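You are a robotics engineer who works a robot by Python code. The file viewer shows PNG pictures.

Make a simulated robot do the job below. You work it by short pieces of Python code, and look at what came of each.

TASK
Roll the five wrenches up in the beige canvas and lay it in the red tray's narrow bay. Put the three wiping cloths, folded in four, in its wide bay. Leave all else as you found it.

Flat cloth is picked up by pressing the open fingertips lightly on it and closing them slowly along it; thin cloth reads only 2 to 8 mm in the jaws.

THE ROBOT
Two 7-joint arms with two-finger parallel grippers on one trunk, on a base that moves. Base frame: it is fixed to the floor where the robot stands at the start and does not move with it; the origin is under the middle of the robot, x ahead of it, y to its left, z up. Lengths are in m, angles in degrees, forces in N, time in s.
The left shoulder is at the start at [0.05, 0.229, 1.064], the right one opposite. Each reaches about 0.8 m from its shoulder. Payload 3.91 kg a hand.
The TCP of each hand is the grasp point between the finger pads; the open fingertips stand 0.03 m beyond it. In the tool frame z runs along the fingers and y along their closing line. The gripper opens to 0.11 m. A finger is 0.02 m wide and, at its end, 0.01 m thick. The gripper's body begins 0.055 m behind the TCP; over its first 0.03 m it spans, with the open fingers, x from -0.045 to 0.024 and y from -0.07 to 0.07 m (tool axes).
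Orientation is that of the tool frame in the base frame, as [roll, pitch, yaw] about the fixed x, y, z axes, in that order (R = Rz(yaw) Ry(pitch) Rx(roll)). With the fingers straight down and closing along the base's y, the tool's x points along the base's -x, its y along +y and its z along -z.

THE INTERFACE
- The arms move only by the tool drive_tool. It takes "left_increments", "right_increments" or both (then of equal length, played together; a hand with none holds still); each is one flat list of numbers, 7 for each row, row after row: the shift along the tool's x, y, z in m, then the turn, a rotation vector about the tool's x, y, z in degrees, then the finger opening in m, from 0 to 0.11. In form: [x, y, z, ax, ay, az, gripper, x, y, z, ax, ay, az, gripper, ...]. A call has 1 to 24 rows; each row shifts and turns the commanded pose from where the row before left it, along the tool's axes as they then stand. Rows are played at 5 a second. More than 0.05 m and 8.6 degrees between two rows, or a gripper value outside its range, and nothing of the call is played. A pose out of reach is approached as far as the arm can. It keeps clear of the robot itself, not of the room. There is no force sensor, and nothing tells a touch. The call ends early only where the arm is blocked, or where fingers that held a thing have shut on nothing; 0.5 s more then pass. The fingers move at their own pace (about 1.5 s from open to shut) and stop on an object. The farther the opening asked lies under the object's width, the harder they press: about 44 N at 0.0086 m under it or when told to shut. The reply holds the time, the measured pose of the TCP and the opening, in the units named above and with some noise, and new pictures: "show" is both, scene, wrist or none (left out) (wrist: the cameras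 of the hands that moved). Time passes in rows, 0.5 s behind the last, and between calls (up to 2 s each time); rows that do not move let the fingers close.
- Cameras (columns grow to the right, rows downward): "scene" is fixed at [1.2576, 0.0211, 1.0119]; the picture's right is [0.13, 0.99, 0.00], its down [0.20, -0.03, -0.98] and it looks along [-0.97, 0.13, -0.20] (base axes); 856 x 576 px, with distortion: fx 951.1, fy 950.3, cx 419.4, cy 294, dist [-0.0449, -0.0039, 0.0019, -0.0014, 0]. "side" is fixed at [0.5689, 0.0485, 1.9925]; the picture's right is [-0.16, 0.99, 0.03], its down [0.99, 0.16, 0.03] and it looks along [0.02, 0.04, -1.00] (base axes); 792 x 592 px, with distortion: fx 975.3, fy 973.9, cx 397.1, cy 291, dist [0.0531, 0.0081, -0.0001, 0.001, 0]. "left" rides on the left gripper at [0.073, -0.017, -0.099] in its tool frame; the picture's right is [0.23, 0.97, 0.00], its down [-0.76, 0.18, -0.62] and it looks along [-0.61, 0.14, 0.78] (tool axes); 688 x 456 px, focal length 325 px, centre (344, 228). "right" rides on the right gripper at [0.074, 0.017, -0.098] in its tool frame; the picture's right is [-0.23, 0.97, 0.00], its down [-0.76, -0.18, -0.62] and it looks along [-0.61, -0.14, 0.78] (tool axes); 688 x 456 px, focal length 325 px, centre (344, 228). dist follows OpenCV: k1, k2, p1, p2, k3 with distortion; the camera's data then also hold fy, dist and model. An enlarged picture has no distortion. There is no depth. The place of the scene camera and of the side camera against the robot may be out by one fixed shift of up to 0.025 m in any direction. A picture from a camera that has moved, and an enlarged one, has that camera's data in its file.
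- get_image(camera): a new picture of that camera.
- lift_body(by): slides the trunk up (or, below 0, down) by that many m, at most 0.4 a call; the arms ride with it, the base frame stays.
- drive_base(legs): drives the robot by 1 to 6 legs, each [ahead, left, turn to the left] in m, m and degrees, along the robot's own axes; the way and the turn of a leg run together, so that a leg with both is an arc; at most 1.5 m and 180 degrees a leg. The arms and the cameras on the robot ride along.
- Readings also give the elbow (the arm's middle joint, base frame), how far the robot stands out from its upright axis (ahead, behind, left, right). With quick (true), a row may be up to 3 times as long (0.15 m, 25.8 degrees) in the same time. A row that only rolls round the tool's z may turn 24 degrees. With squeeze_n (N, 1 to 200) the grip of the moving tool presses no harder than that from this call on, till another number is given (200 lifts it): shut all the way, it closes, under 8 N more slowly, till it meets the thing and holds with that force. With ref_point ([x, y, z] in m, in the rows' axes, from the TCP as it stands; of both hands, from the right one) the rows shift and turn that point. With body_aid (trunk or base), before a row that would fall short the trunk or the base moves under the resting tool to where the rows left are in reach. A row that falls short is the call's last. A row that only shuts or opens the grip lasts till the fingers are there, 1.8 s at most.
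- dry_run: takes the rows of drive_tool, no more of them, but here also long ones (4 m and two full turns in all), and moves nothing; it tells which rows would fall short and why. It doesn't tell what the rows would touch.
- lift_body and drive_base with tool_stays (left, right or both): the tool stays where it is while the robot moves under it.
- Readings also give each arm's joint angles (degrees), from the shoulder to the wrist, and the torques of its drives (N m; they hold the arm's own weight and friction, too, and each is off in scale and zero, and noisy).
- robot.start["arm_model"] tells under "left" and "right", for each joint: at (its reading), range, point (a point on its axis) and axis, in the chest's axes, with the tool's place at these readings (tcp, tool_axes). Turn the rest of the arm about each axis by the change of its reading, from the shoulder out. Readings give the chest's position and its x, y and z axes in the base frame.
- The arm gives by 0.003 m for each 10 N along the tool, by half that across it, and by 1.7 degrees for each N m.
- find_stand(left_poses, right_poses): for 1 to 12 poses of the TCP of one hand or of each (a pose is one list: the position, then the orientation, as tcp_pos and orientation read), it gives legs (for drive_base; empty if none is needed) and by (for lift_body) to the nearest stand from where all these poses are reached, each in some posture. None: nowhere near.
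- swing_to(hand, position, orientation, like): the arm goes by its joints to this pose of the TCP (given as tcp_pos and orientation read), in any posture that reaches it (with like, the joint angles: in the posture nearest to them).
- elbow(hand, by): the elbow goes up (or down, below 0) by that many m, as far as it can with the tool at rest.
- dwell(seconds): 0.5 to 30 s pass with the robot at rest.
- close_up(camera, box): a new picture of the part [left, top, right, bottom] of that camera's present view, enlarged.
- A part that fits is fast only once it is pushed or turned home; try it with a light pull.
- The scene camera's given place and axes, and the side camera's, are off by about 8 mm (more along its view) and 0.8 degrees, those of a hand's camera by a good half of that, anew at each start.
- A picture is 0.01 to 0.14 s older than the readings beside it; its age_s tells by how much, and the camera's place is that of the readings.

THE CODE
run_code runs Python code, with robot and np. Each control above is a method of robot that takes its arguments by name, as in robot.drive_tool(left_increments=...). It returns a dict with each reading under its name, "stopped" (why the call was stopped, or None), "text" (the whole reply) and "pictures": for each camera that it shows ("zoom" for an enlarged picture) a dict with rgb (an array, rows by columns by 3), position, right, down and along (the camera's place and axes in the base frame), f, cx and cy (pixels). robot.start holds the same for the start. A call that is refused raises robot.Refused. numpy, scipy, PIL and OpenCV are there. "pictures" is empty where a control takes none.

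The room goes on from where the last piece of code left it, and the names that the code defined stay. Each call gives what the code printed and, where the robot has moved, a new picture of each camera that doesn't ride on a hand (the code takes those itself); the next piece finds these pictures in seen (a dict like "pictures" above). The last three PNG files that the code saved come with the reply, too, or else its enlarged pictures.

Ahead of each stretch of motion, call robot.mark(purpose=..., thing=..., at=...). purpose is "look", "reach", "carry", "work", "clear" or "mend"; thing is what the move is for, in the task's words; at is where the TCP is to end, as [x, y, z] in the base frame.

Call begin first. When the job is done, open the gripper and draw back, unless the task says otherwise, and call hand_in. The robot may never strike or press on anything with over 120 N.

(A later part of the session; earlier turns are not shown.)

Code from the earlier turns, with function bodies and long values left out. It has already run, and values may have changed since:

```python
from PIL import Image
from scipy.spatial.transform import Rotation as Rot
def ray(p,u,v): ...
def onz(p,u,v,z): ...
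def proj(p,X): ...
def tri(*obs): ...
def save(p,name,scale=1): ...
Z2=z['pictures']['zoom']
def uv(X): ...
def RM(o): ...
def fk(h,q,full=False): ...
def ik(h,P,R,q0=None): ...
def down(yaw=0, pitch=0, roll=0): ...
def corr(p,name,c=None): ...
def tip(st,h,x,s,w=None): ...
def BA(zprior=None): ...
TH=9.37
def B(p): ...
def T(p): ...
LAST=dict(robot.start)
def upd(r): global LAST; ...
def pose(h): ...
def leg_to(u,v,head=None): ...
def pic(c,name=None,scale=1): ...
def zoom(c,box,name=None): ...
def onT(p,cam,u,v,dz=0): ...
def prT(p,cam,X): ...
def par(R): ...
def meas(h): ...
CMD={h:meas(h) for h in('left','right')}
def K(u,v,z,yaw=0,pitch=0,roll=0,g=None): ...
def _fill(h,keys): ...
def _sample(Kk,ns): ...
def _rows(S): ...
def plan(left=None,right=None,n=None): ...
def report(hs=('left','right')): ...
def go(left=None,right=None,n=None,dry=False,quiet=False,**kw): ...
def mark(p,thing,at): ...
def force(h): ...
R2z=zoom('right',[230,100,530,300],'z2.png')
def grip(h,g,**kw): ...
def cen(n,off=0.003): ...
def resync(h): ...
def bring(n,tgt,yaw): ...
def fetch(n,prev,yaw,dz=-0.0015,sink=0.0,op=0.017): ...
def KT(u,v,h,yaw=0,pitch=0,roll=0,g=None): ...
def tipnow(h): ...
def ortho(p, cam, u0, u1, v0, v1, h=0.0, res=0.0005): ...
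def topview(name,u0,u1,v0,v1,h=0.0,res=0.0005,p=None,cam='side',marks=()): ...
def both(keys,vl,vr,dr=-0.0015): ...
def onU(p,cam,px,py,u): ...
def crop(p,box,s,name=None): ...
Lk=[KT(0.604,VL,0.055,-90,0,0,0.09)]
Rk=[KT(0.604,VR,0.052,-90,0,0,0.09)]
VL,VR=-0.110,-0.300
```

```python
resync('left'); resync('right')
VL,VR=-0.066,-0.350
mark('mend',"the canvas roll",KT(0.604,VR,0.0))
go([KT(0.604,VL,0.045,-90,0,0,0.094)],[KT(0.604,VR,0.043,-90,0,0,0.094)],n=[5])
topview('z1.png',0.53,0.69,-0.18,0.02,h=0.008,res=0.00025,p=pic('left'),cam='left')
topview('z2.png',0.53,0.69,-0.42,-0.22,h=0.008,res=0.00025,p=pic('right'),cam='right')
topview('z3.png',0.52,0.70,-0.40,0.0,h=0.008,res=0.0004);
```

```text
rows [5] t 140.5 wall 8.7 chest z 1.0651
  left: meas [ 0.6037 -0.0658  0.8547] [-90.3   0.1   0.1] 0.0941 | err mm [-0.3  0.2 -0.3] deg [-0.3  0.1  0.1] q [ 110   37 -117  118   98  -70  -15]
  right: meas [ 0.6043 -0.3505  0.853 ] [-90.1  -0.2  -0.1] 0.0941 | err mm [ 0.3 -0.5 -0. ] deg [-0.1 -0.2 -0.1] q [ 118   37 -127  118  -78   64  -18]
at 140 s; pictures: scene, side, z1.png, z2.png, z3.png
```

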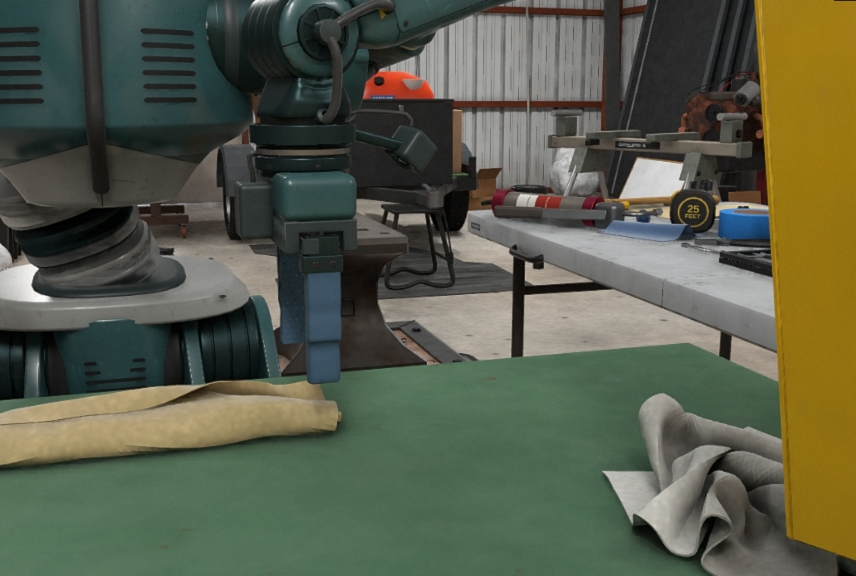

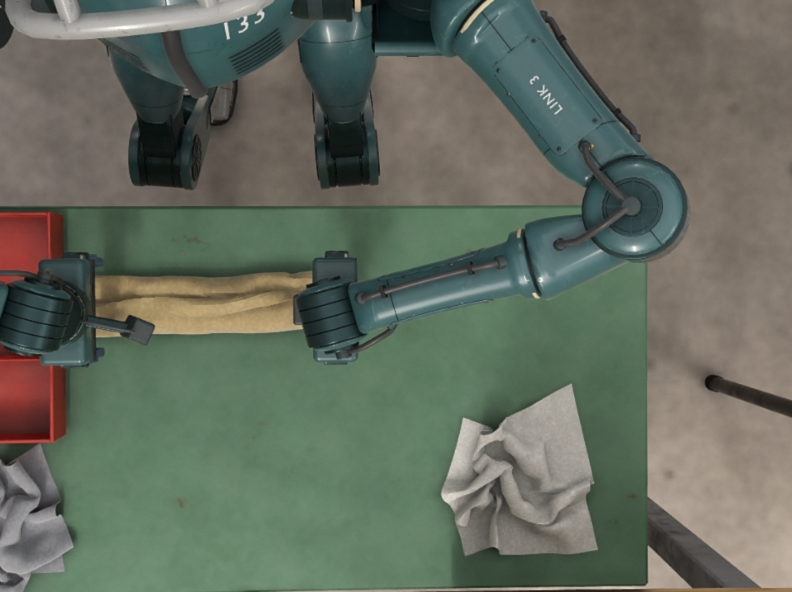

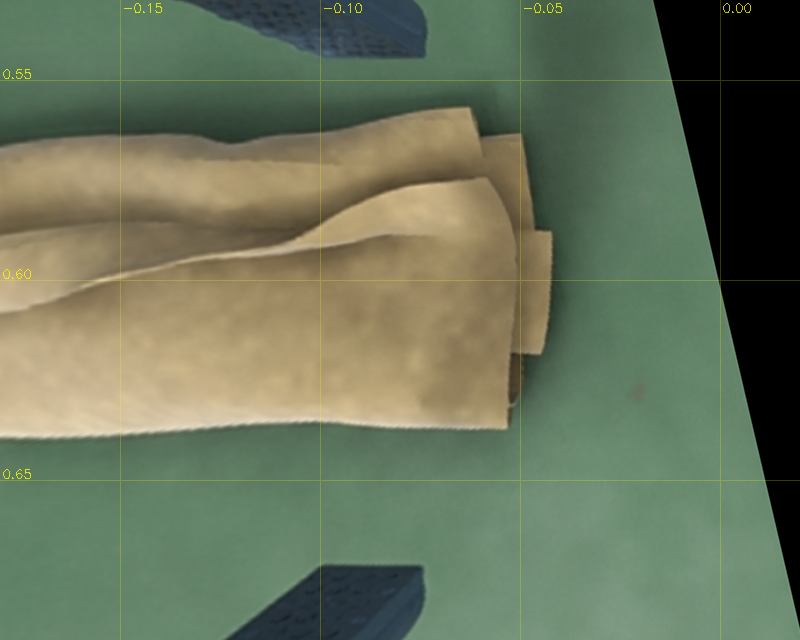

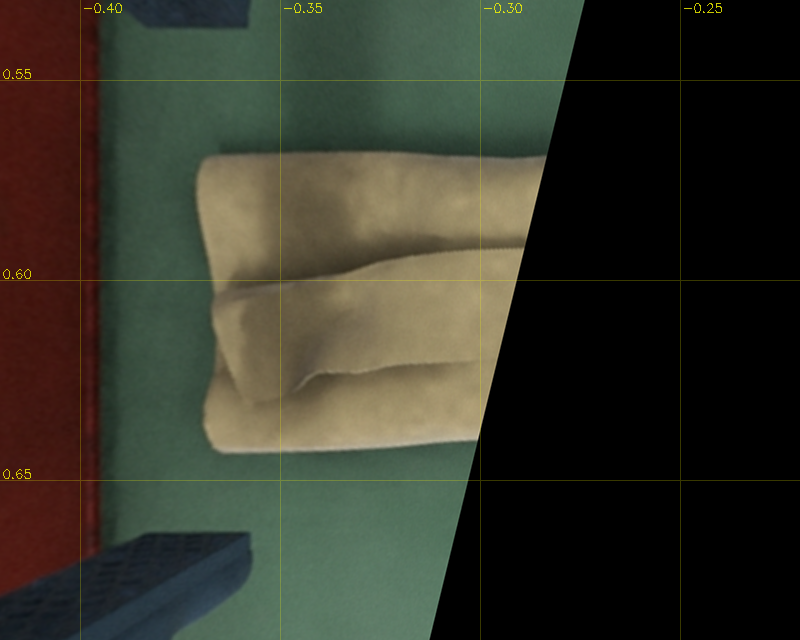

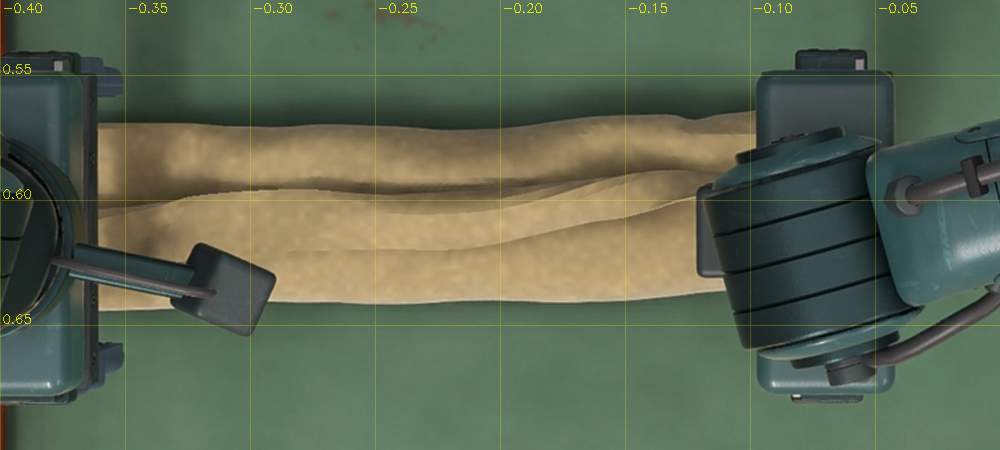

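```python
VL,VR=-0.070,-0.350
go([KT(0.598,VL,0.0,-90,0,0,0.094)],[KT(0.606,VR,-0.002,-90,0,0,0.088)],n=[4],squeeze_n=30)
mark('work',"the canvas roll's ends",KT(0.606,VR,0.0))
go([KT(0.598,VL,0.0,-90,0,0,0.0)],[KT(0.606,VR,-0.002,-90,0,0,0.0)],n=[1])
Zf=zoom('scene',[0,290,390,520],'z1.png'); L5=pic('left','z2.png'); R5=pic('right','z3.png')
```

```text
rows [4] t 141.8 wall 0.8 chest z 1.0649
  left: meas [ 0.5975 -0.0698  0.8099] [-90.3   0.1  -0. ] 0.0941 | err mm [-0.5  0.2 -0.1] deg [-0.3  0.1 -0. ] q [ 106   35 -121  118   92  -65  -12]
  right: meas [ 0.6059 -0.3499  0.808 ] [-90.   -0.1  -0.2] 0.0896 | err mm [-0.1  0.1 -0. ] deg [ 0.  -0.1 -0.2] q [ 110   36 -127  117  -86   61  -15]
rows [1] t 144.7 wall 46.3 chest z 1.065
  left: meas [ 0.5982 -0.071   0.8102] [-90.    0.2  -0.2] 0.0073 | err mm [ 0.2 -1.   0.2] deg [ 0.   0.2 -0.2] q [ 106   35 -121  118   92  -65  -11]
  right: meas [ 0.6059 -0.3495  0.8085] [-90.   -0.    0.1] 0.007 | err mm [-0.1  0.5  0.5] deg [ 0.  -0.   0.1] q [ 110   36 -127  117  -86   61  -15]
at 145 s; pictures: scene, side, z1.png, z2.png, z3.png
```

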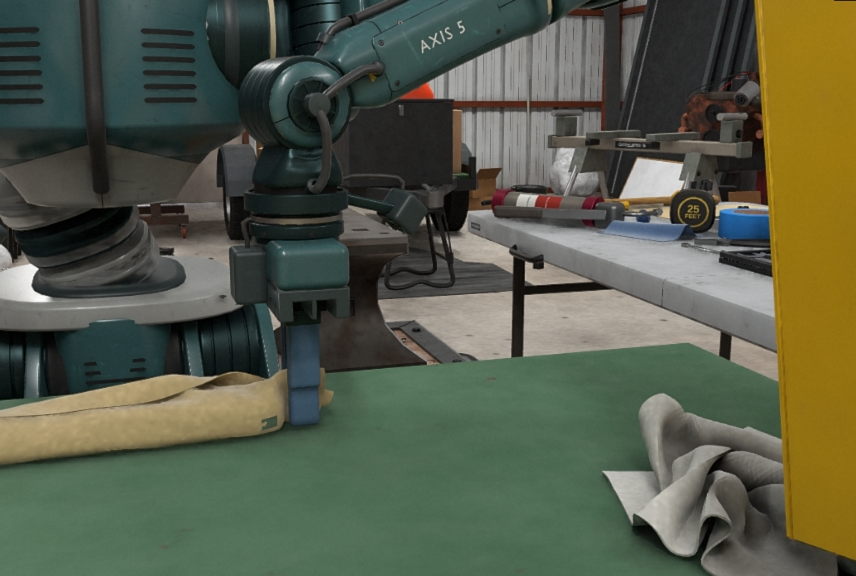

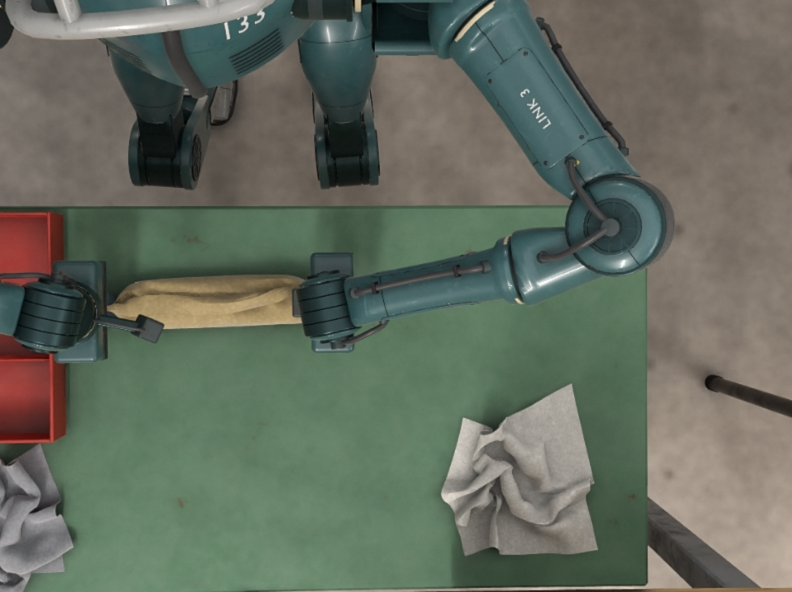

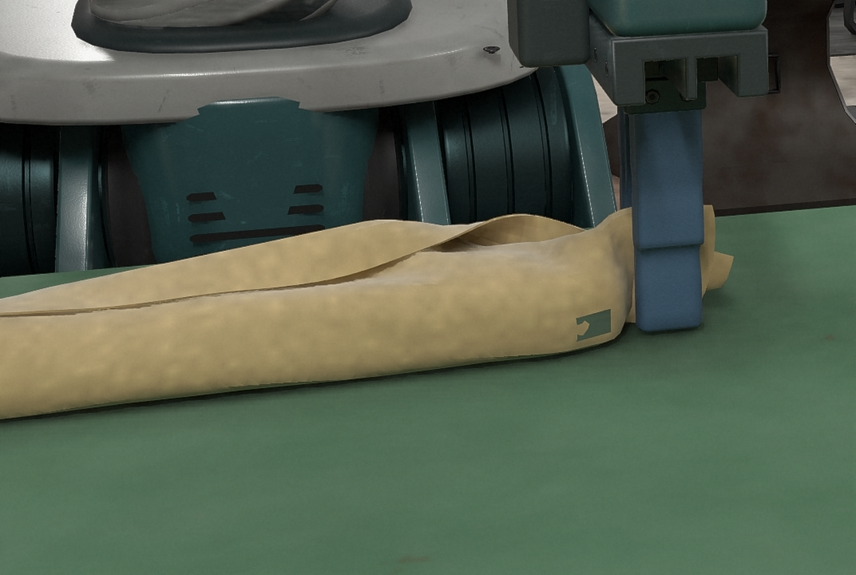

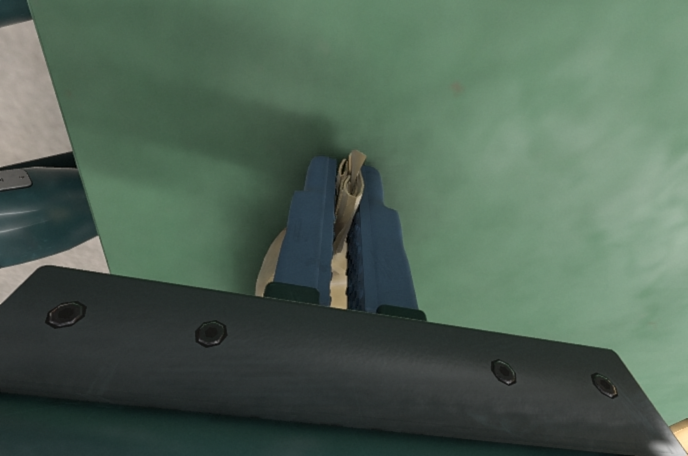

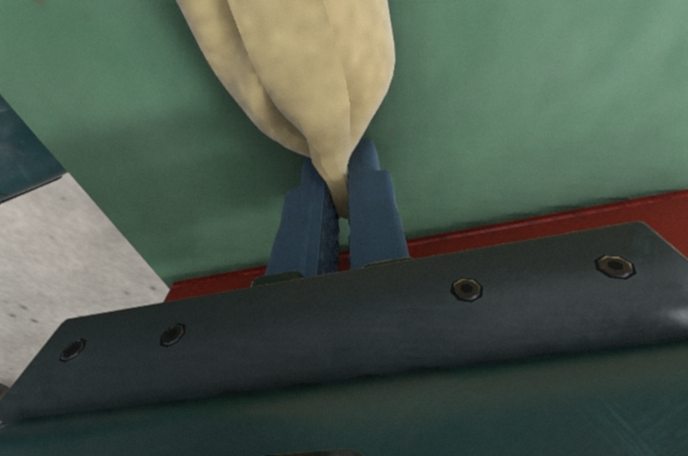

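```python
mark('carry',"the canvas roll",KT(0.713,-0.717,0.02))
VL,VR=-0.073,-0.348
go([KT(0.599,-0.072,0.010,-90),KT(0.604,VL,0.045,-90)],[KT(0.606,-0.349,0.008,-90),KT(0.606,VR,0.043,-90)],n=[3,3])
Zf=zoom('scene',[0,290,390,520],'z1.png'); L5=pic('left','z2.png'); R5=pic('right','z3.png')
```

```text
rows [3, 3] t 146.5 wall 40.6 chest z 1.0644
  left: meas [ 0.6037 -0.0728  0.8554] [-90.    0.2   0. ] 0.0063 | err mm [-0.3  0.2  0.4] deg [0.  0.2 0. ] q [ 110   36 -117  118   98  -70  -14]
  right: meas [ 0.6062 -0.3476  0.8531] [-90.   -0.1  -0.1] 0.0066 | err mm [0.2 0.4 0.1] deg [ 0.  -0.1 -0.1] q [ 115   38 -123  118  -80   66  -17]
at 147 s; pictures: scene, side, z1.png, z2.png, z3.png
```

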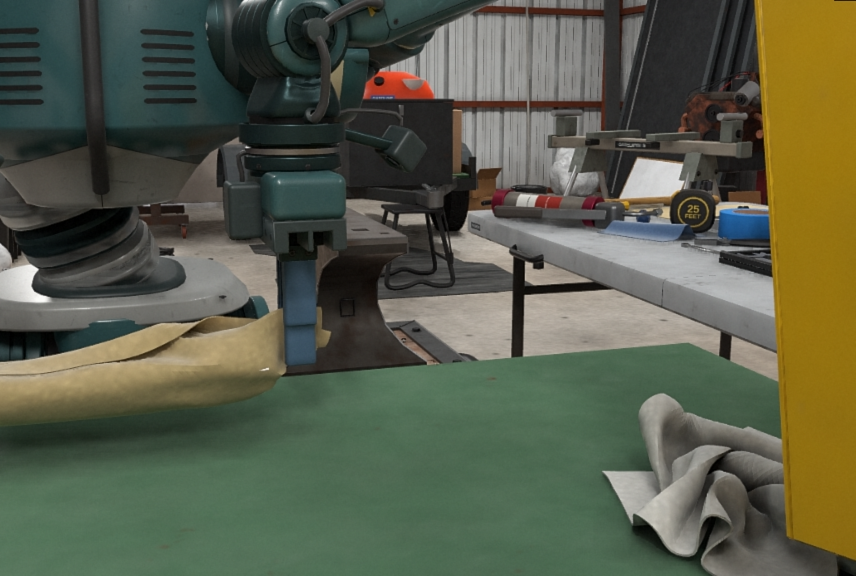

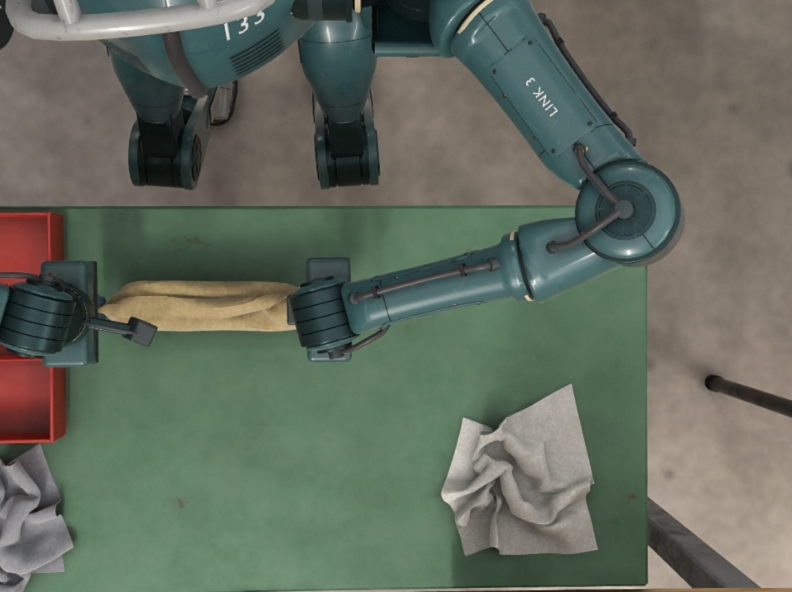

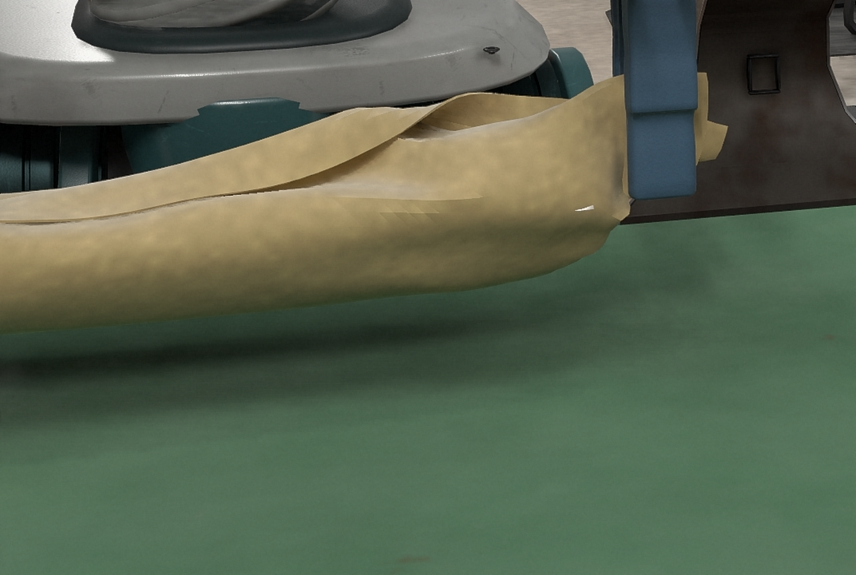

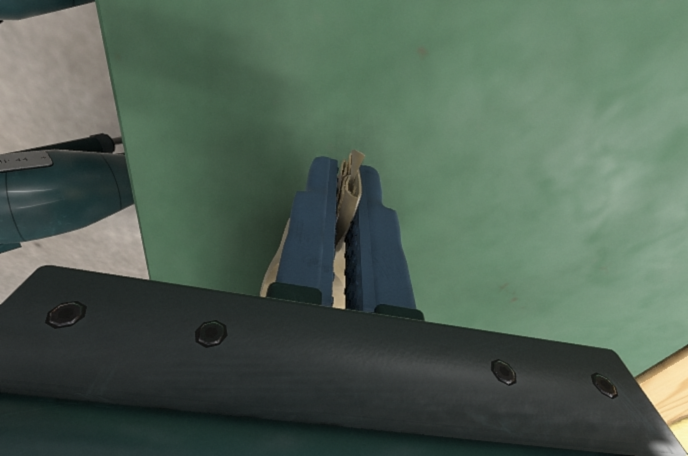

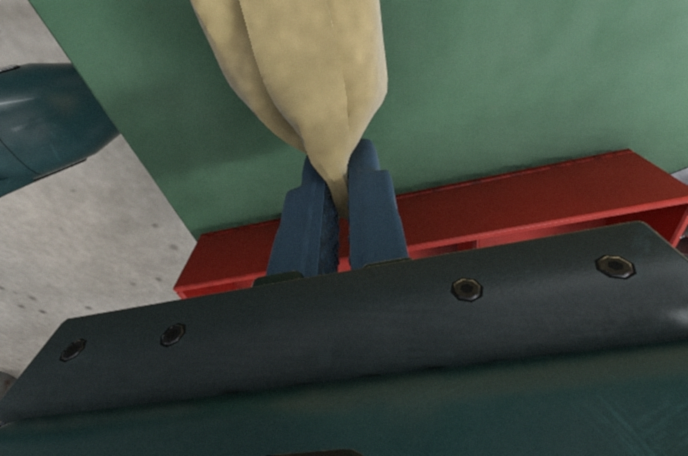

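```python
DV=-0.577-(-0.2095)   # shift of the roll's middle to the bay's middle
DB=-0.25
da=DV-DB
go([KT(0.625,VL-0.005,0.108,-90),KT(0.713,VL+da,0.115,-90)],[KT(0.627,VR-0.005,0.106,-90),KT(0.713,VR+da,0.113,-90)],n=[4,7])
def base_uv():
    return T(LAST['chest position'])[:2], np.degrees(np.arctan2(LAST['chest axes'][0][1],LAST['chest axes'][0][0]))
def step(du,dv):
    before={h:meas(h) for h in CMD}
    (u,v),hd=base_uv()
    d=Rot.from_euler('z',TH-hd,degrees=True).apply([du,dv,0])
    r=upd(robot.drive_base(legs=[[float(d[0]),float(d[1]),float(TH-hd) if abs(TH-hd)>0.6 else 0.0]]))
    for h in CMD: CMD[h][:6]+=(meas(h)-before[h])[:6]
    print('base',base_uv(),r['stopped'],LAST['stands out']); report()
step(0,DB)
L5=pic('left','z1.png'); R5=pic('right','z2.png')
```

```text
rows [4, 7] t 149.5 wall 58.7 chest z 1.0646
  left: meas [ 0.7121 -0.1914  0.925 ] [-89.9   0.2   0.1] 0.0063 | err mm [-0.9 -0.9 -0. ] deg [0.1 0.2 0.1] q [ 109   10 -108   78  112  -80  -27]
  right: meas [ 0.7137 -0.4656  0.9228] [-90.1  -0.1  -0.1] 0.0066 | err mm [ 0.7 -0.1 -0.2] deg [-0.1 -0.1 -0.1] q [ 118   46 -121   93  -71   80  -50]
base (array([ 0.2186, -0.4538]), np.float64(9.485871256247924)) None [0.55, 0.3, 0.33, 0.51]
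  left: meas [ 0.7129 -0.4445  0.9251] [-90.    0.3   0.1] 0.0063 | err mm [-0.9 -0.9 -0. ] deg [0.1 0.2 0.1] q [ 109   10 -108   78  111  -80  -27]
  right: meas [ 0.7137 -0.7188  0.9229] [-90.1  -0.1  -0.1] 0.0066 | err mm [ 0.7 -0.1 -0.2] deg [-0.1 -0.1 -0.1] q [ 118   46 -121   93  -71   80  -50]
at 167 s; pictures: scene, side, z1.png, z2.png
```

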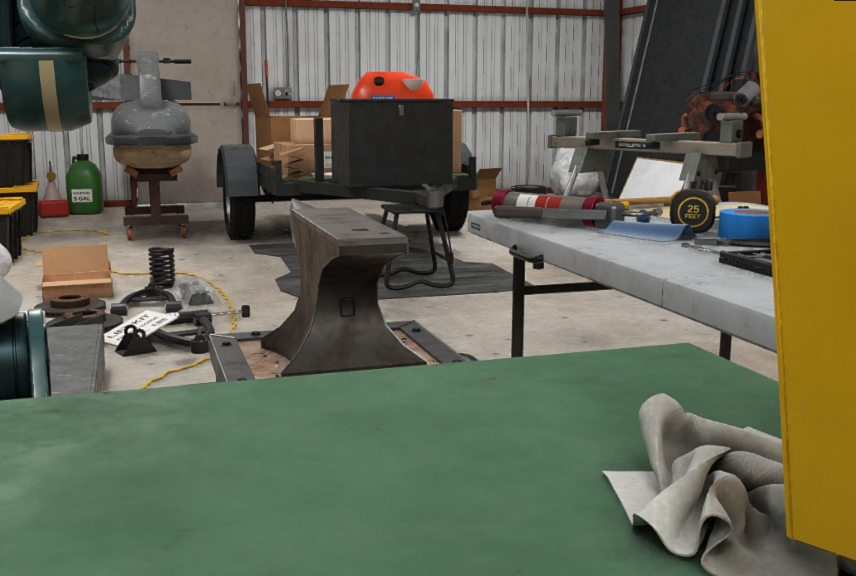

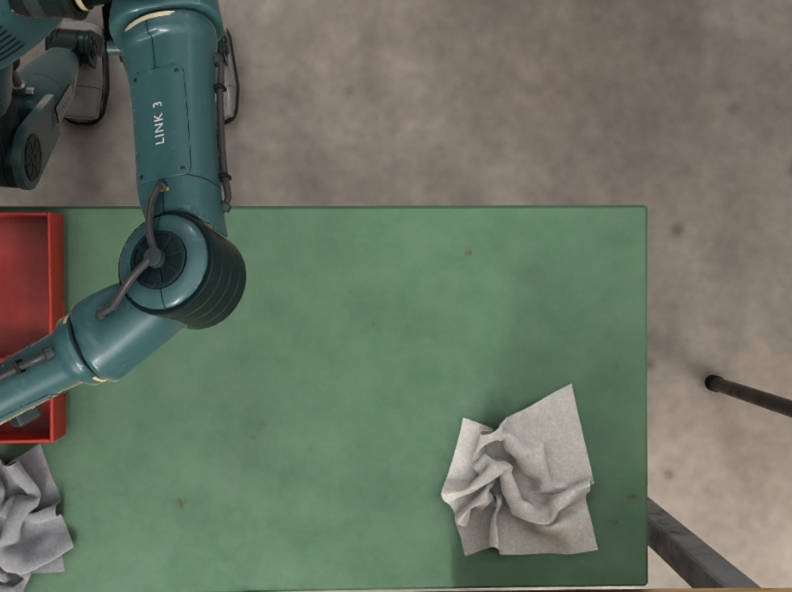

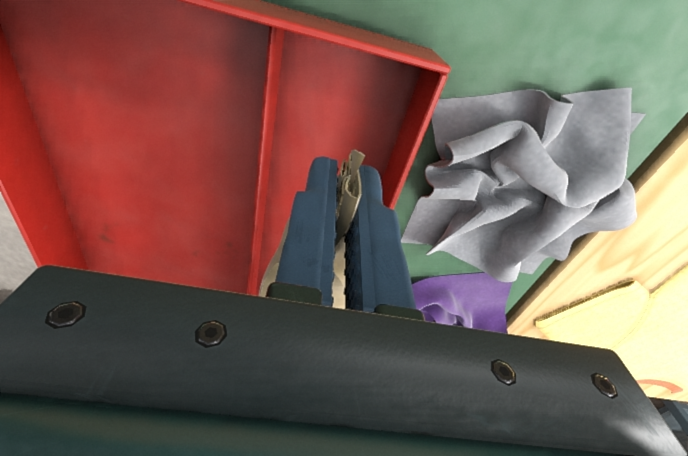

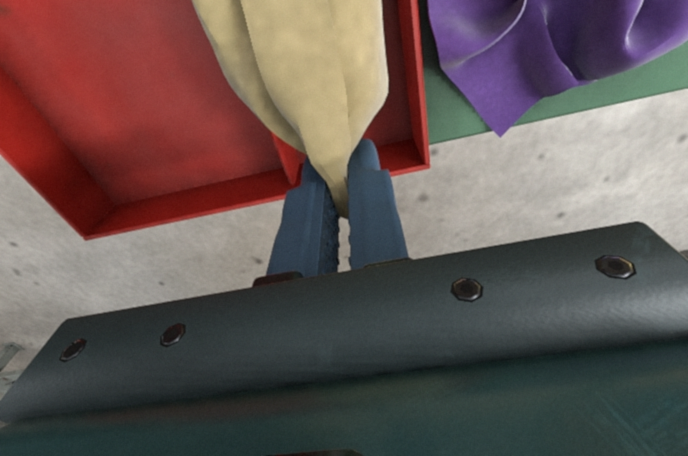

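```python
report()
L7=pic('left'); R7=pic('right')
topview('z1.png',0.47,0.80,-0.62,-0.36,h=0.06,res=0.0004,p=L7,cam='left')
topview('z2.png',0.47,0.80,-0.82,-0.60,h=0.06,res=0.0004,p=R7,cam='right')
G7=zoom('left',[380,60,680,300],'z3.png')
```

```text
  left: meas [ 0.7129 -0.4445  0.9251] [-90.    0.3   0.1] 0.0063 | err mm [-0.9 -0.9 -0. ] deg [0.1 0.2 0.1] q [ 109   10 -108   78  111  -80  -27]
  right: meas [ 0.7137 -0.7188  0.9229] [-90.1  -0.1  -0.1] 0.0066 | err mm [ 0.7 -0.1 -0.2] deg [-0.1 -0.1 -0.1] q [ 118   46 -121   93  -71   80  -50]
at 167 s; pictures: z1.png, z2.png, z3.png
```

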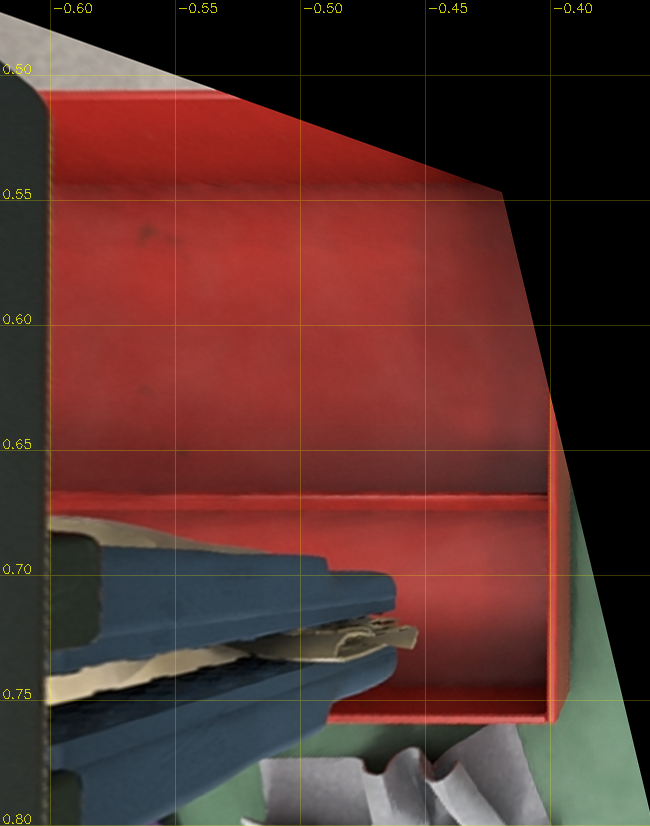

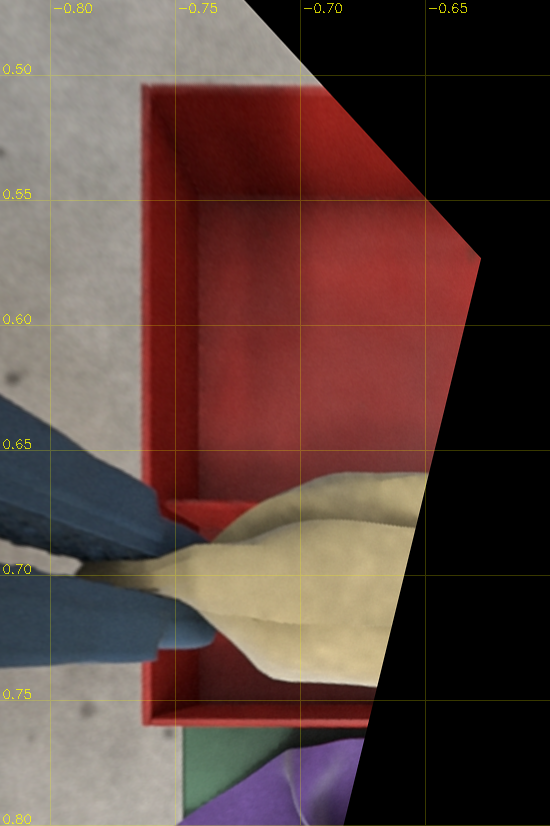

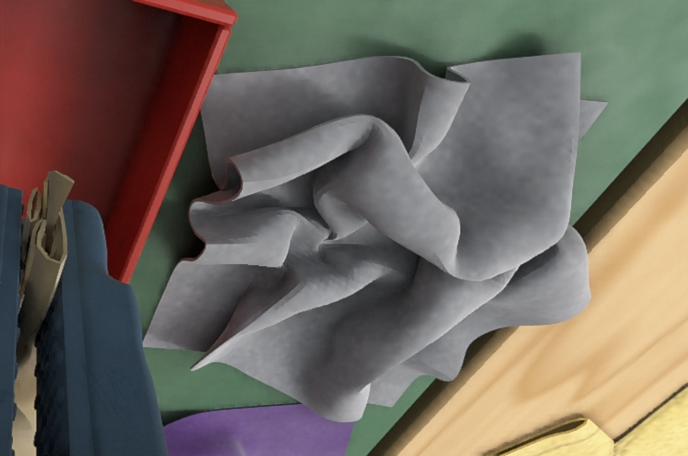

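```python
vl,vr=CMD['left'][1],CMD['right'][1]
mark('carry',"the canvas roll",KT(0.713,vr,0.012))
go([KT(0.7135,vl,0.04,-90),KT(0.7135,vl+0.003,0.012,-90)],[KT(0.7125,vr,0.038,-90),KT(0.7125,vr-0.002,0.010,-90)],n=[5,4])
L5=pic('left','z1.png'); R5=pic('right','z2.png')
```

```text
rows [5, 4] t 168.8 wall 40.5 chest z 1.0645
  left: meas [ 0.7131 -0.4415  0.8236] [-90.    0.3  -0.1] 0.0063 | err mm [-0.4 -0.9  1.6] deg [ 0.   0.3 -0.1] q [ 100    9 -114   79  104  -70  -25]
  right: meas [ 0.7128 -0.7203  0.8214] [-90.1  -0.   -0.1] 0.0066 | err mm [0.3 0.4 1.4] deg [-0.1 -0.  -0.1] q [ 107   46 -124   93  -79   68  -48]
at 169 s; pictures: scene, side, z1.png, z2.png
```

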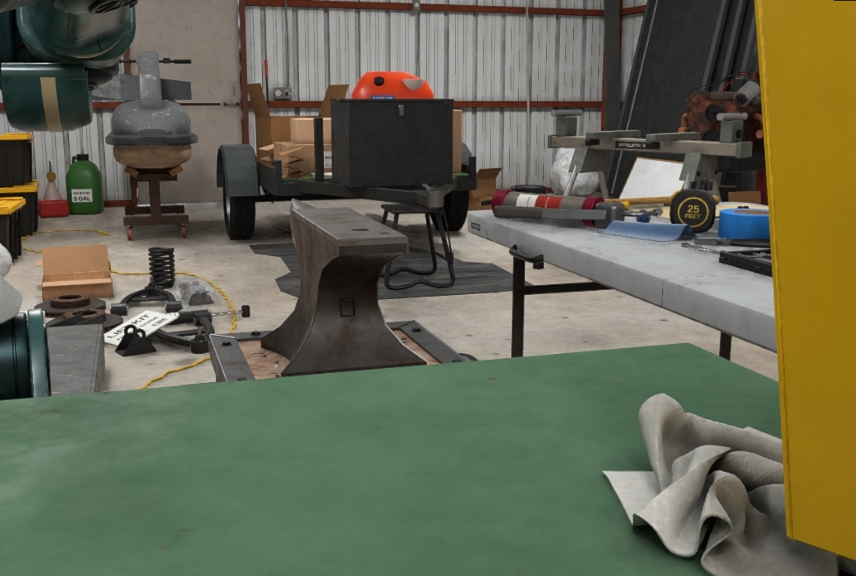

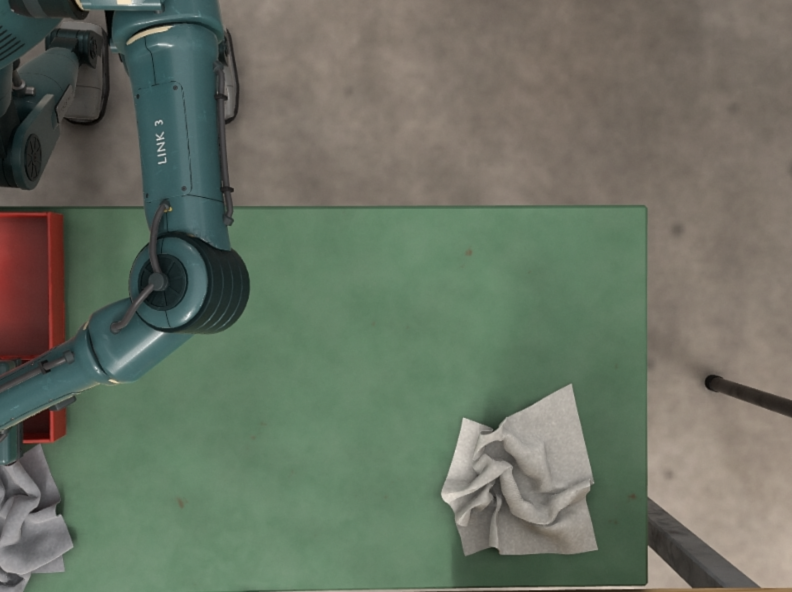

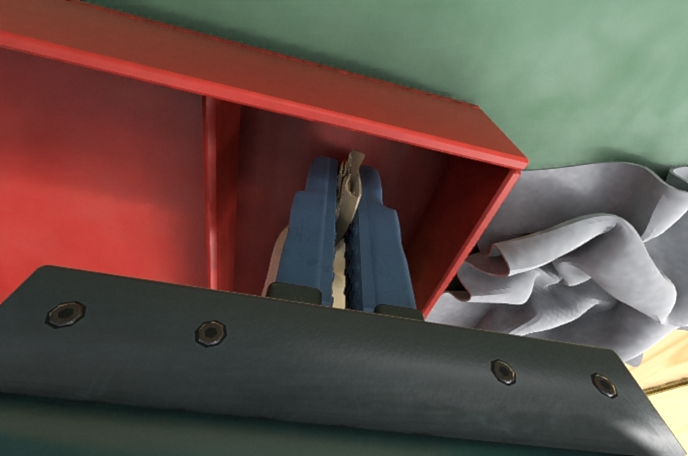

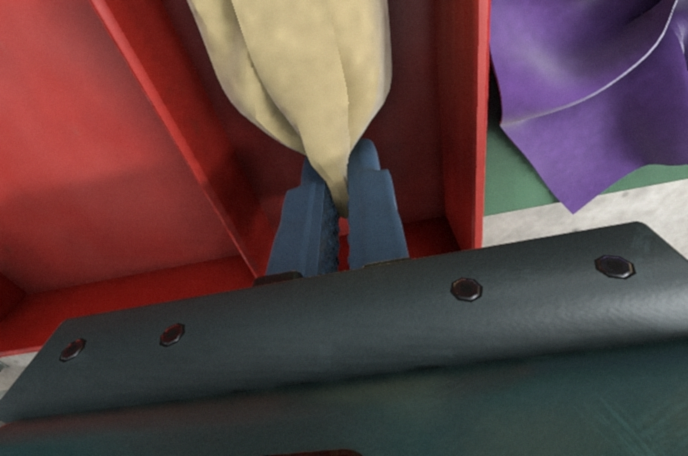

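```python
vl,vr=CMD['left'][1],CMD['right'][1]
mark('clear',"the canvas roll",KT(0.713,vr,0.10))
go([KT(0.7135,vl,0.012,-90,0,0,0.046)],[KT(0.7125,vr,0.010,-90,0,0,0.046)],n=[1],quiet=True)
go([KT(0.7135,vl,0.075,-90,0,0,0.046),KT(0.76,-0.42,0.14,-90,0,0,0.046)],[KT(0.7125,vr,0.075,-90,0,0,0.046),KT(0.76,-0.63,0.14,-90,0,0,0.046)],n=[4,4])
L8=pic('left','z1.png',1.4); R8=pic('right','z2.png',1.4)
topview('z3.png',0.74,1.0,-0.64,-0.35,h=0.003,res=0.0004,p=L8,cam='left');
```

```text
rows [4, 4] t 171.8 wall 12.8 chest z 1.0645
  left: meas [ 0.7589 -0.4208  0.9506] [-89.9   0.3   0. ] 0.0462 | err mm [-1.1 -0.8  0.6] deg [0.1 0.3 0. ] q [ 109    9 -108   66  113  -85  -37]
  right: meas [ 0.7608 -0.6297  0.9503] [-90.1  -0.1  -0.1] 0.0458 | err mm [0.8 0.3 0.3] deg [-0.1 -0.1 -0.1] q [ 114   29 -115   78  -67   83  -48]
at 172 s; pictures: scene, side, z1.png, z2.png, z3.png
```

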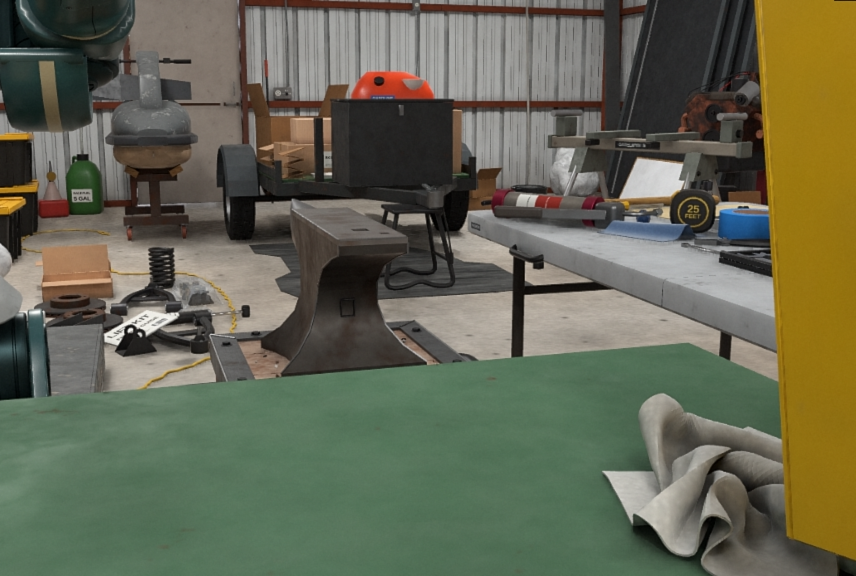

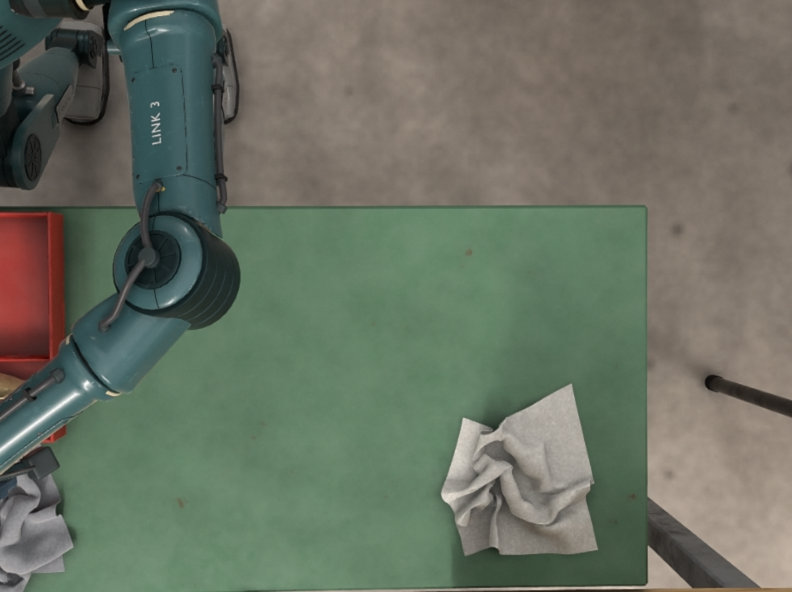

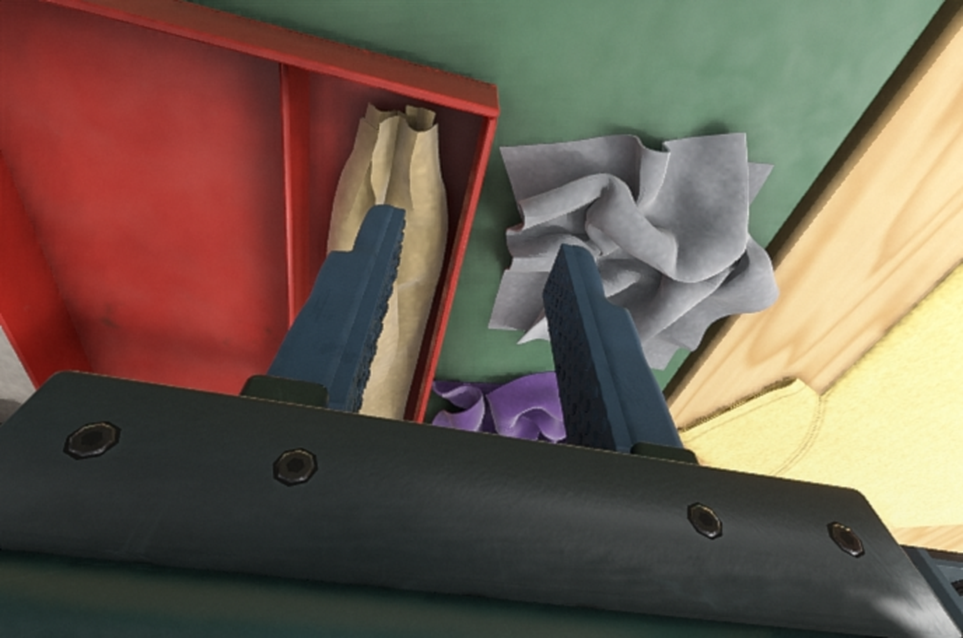

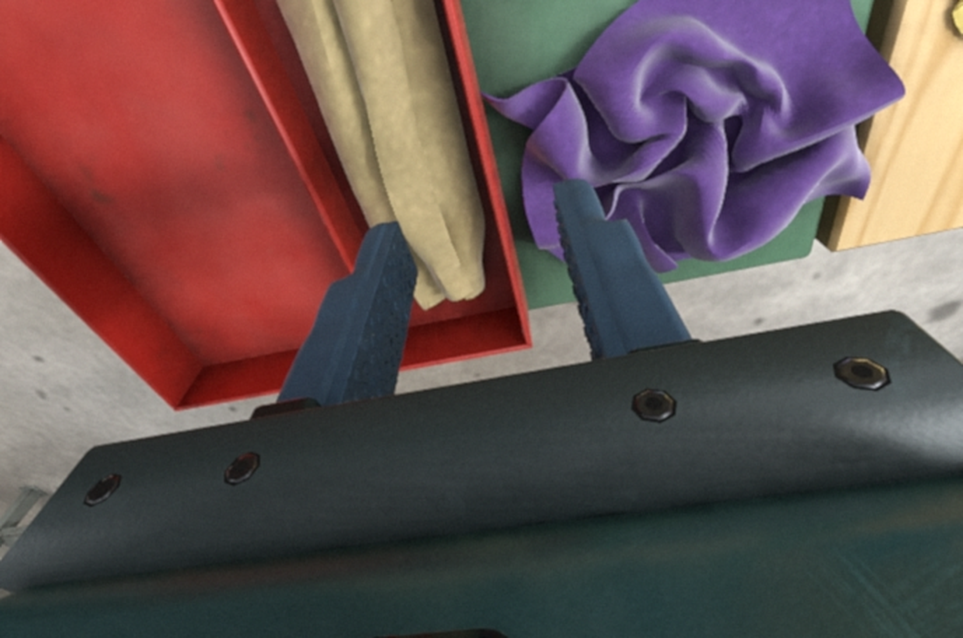

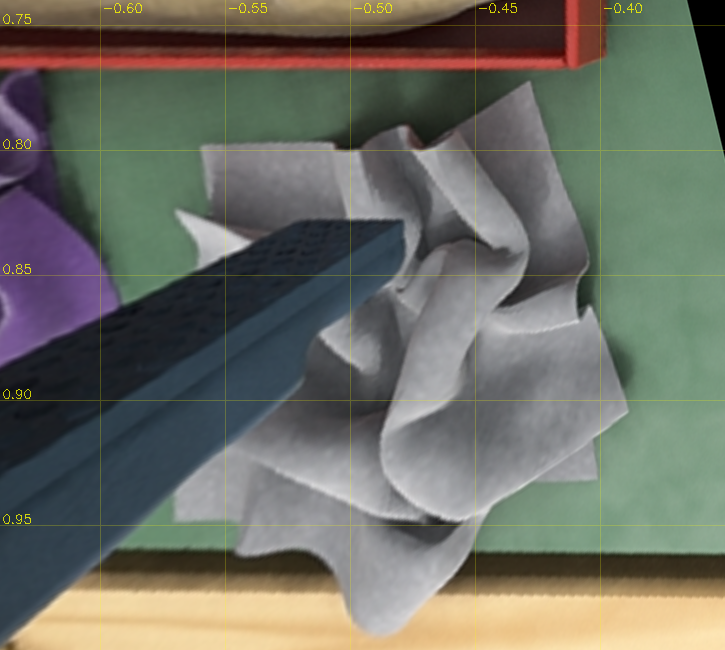

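```python
G8=zoom('left',[340,70,580,280]); save(G8,'z1.png')
def orth_img(p,cam,box,h,res):
    topview('tmp.png',*box,h=h,res=res,p=p,cam=cam); return np.array(Image.open('tmp.png'))
box=(0.75,0.88,-0.59,-0.37)
ims=[orth_img(Z2,'side',box,0.002,0.0003),orth_img(G7,'left',box,0.002,0.0003)]
Image.fromarray(np.vstack(ims)).save('z2.png')
ims=[orth_img(G8,'left',box,0.002,0.0003),orth_img(R2z,'right',box,0.002,0.0003)]
Image.fromarray(np.vstack(ims)).save('z3.png')
```

```text
at 172 s; pictures: z2.png, tmp.png, z3.png
```

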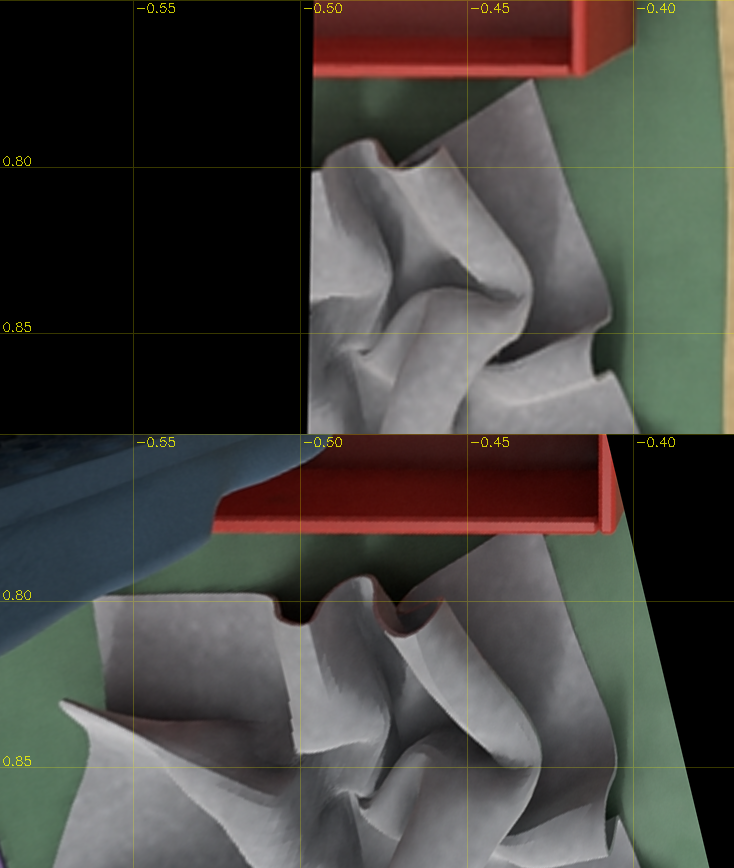

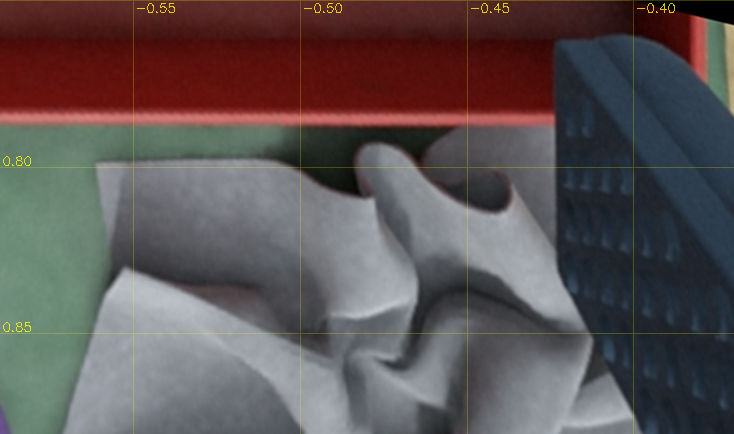

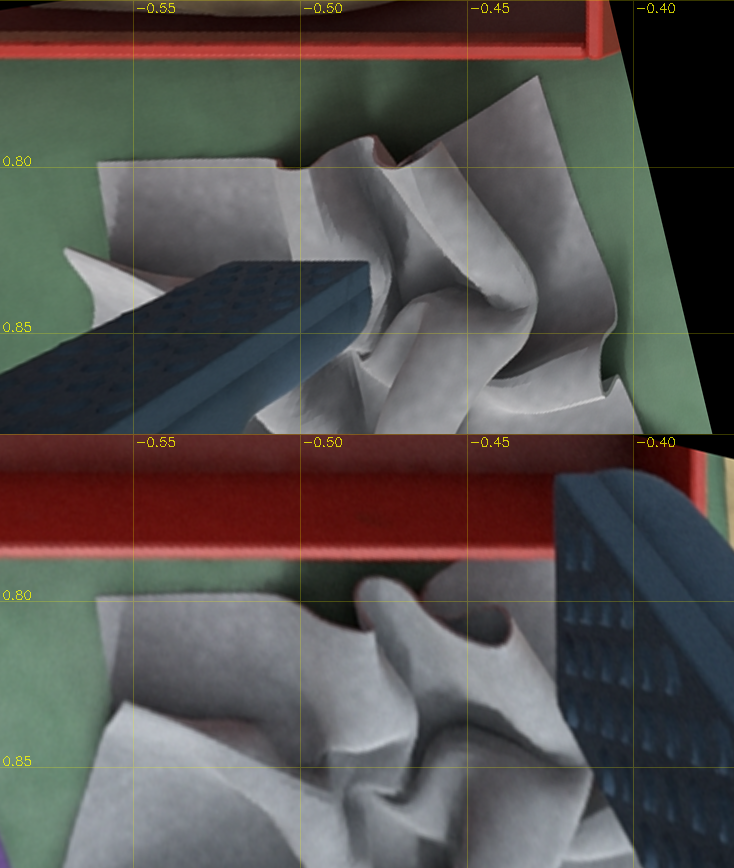

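```python
def trim(*hs):
    for h in hs or ('left','right'): CMD[h][:6]=meas(h)[:6]
trim()
A=np.array([0.7735,-0.429]); e=np.array([0.95,0.31]); n_=np.array([0.31,-0.95])
cA=A+0.023*e+0.007*n_; yA=-72
Lk=[KT(cA[0]+0.008,cA[1]+0.022,0.06,yA,0,0,0.026),KT(cA[0]+0.002,cA[1]+0.014,0.008,yA,0,0,0.026),KT(*cA,0.003,yA,0,0,0.026),KT(*cA,-0.0015,yA,0,0,0.026)]
Rk=[KT(0.785,-0.62,0.12,-50,0,0,0.028),KT(0.80,-0.60,0.10,-15,0,0,0.028),KT(0.803,-0.595,0.09,-3,0,0,0.028),KT(0.803,-0.595,0.09,0,0,0,0.028)]
go(Lk,Rk,n=[4,4,2,1],dry=True)
mark('reach',"the grey wiping cloth's corner",Lk[-1])
go(Lk,Rk,n=[4,4,2,1],squeeze_n=20)
L5=zoom('left',[200,60,500,260],'z1.png'); R5=pic('right','z2.png')
```

```text
[6, 5, 2, 1] every row is in reach
rows [6, 5, 2, 1] t 175.2 wall 3.8 chest z 1.0642
  left: meas [ 0.7969 -0.4284  0.8108] [-72.1   0.3  -0.1] 0.0262 | err mm [-0.6  0.2  2.3] deg [-0.1  0.3 -0.1] q [  93    2 -113   50  107  -75  -27]
  right: meas [ 0.8024 -0.5947  0.9   ] [0.  0.2 0.1] 0.0276 | err mm [-0.6  0.3 -0. ] deg [0.  0.2 0.1] q [ 102   20 -109   63  -73   82 -140]
at 175 s; pictures: scene, side, z1.png, z2.png
```

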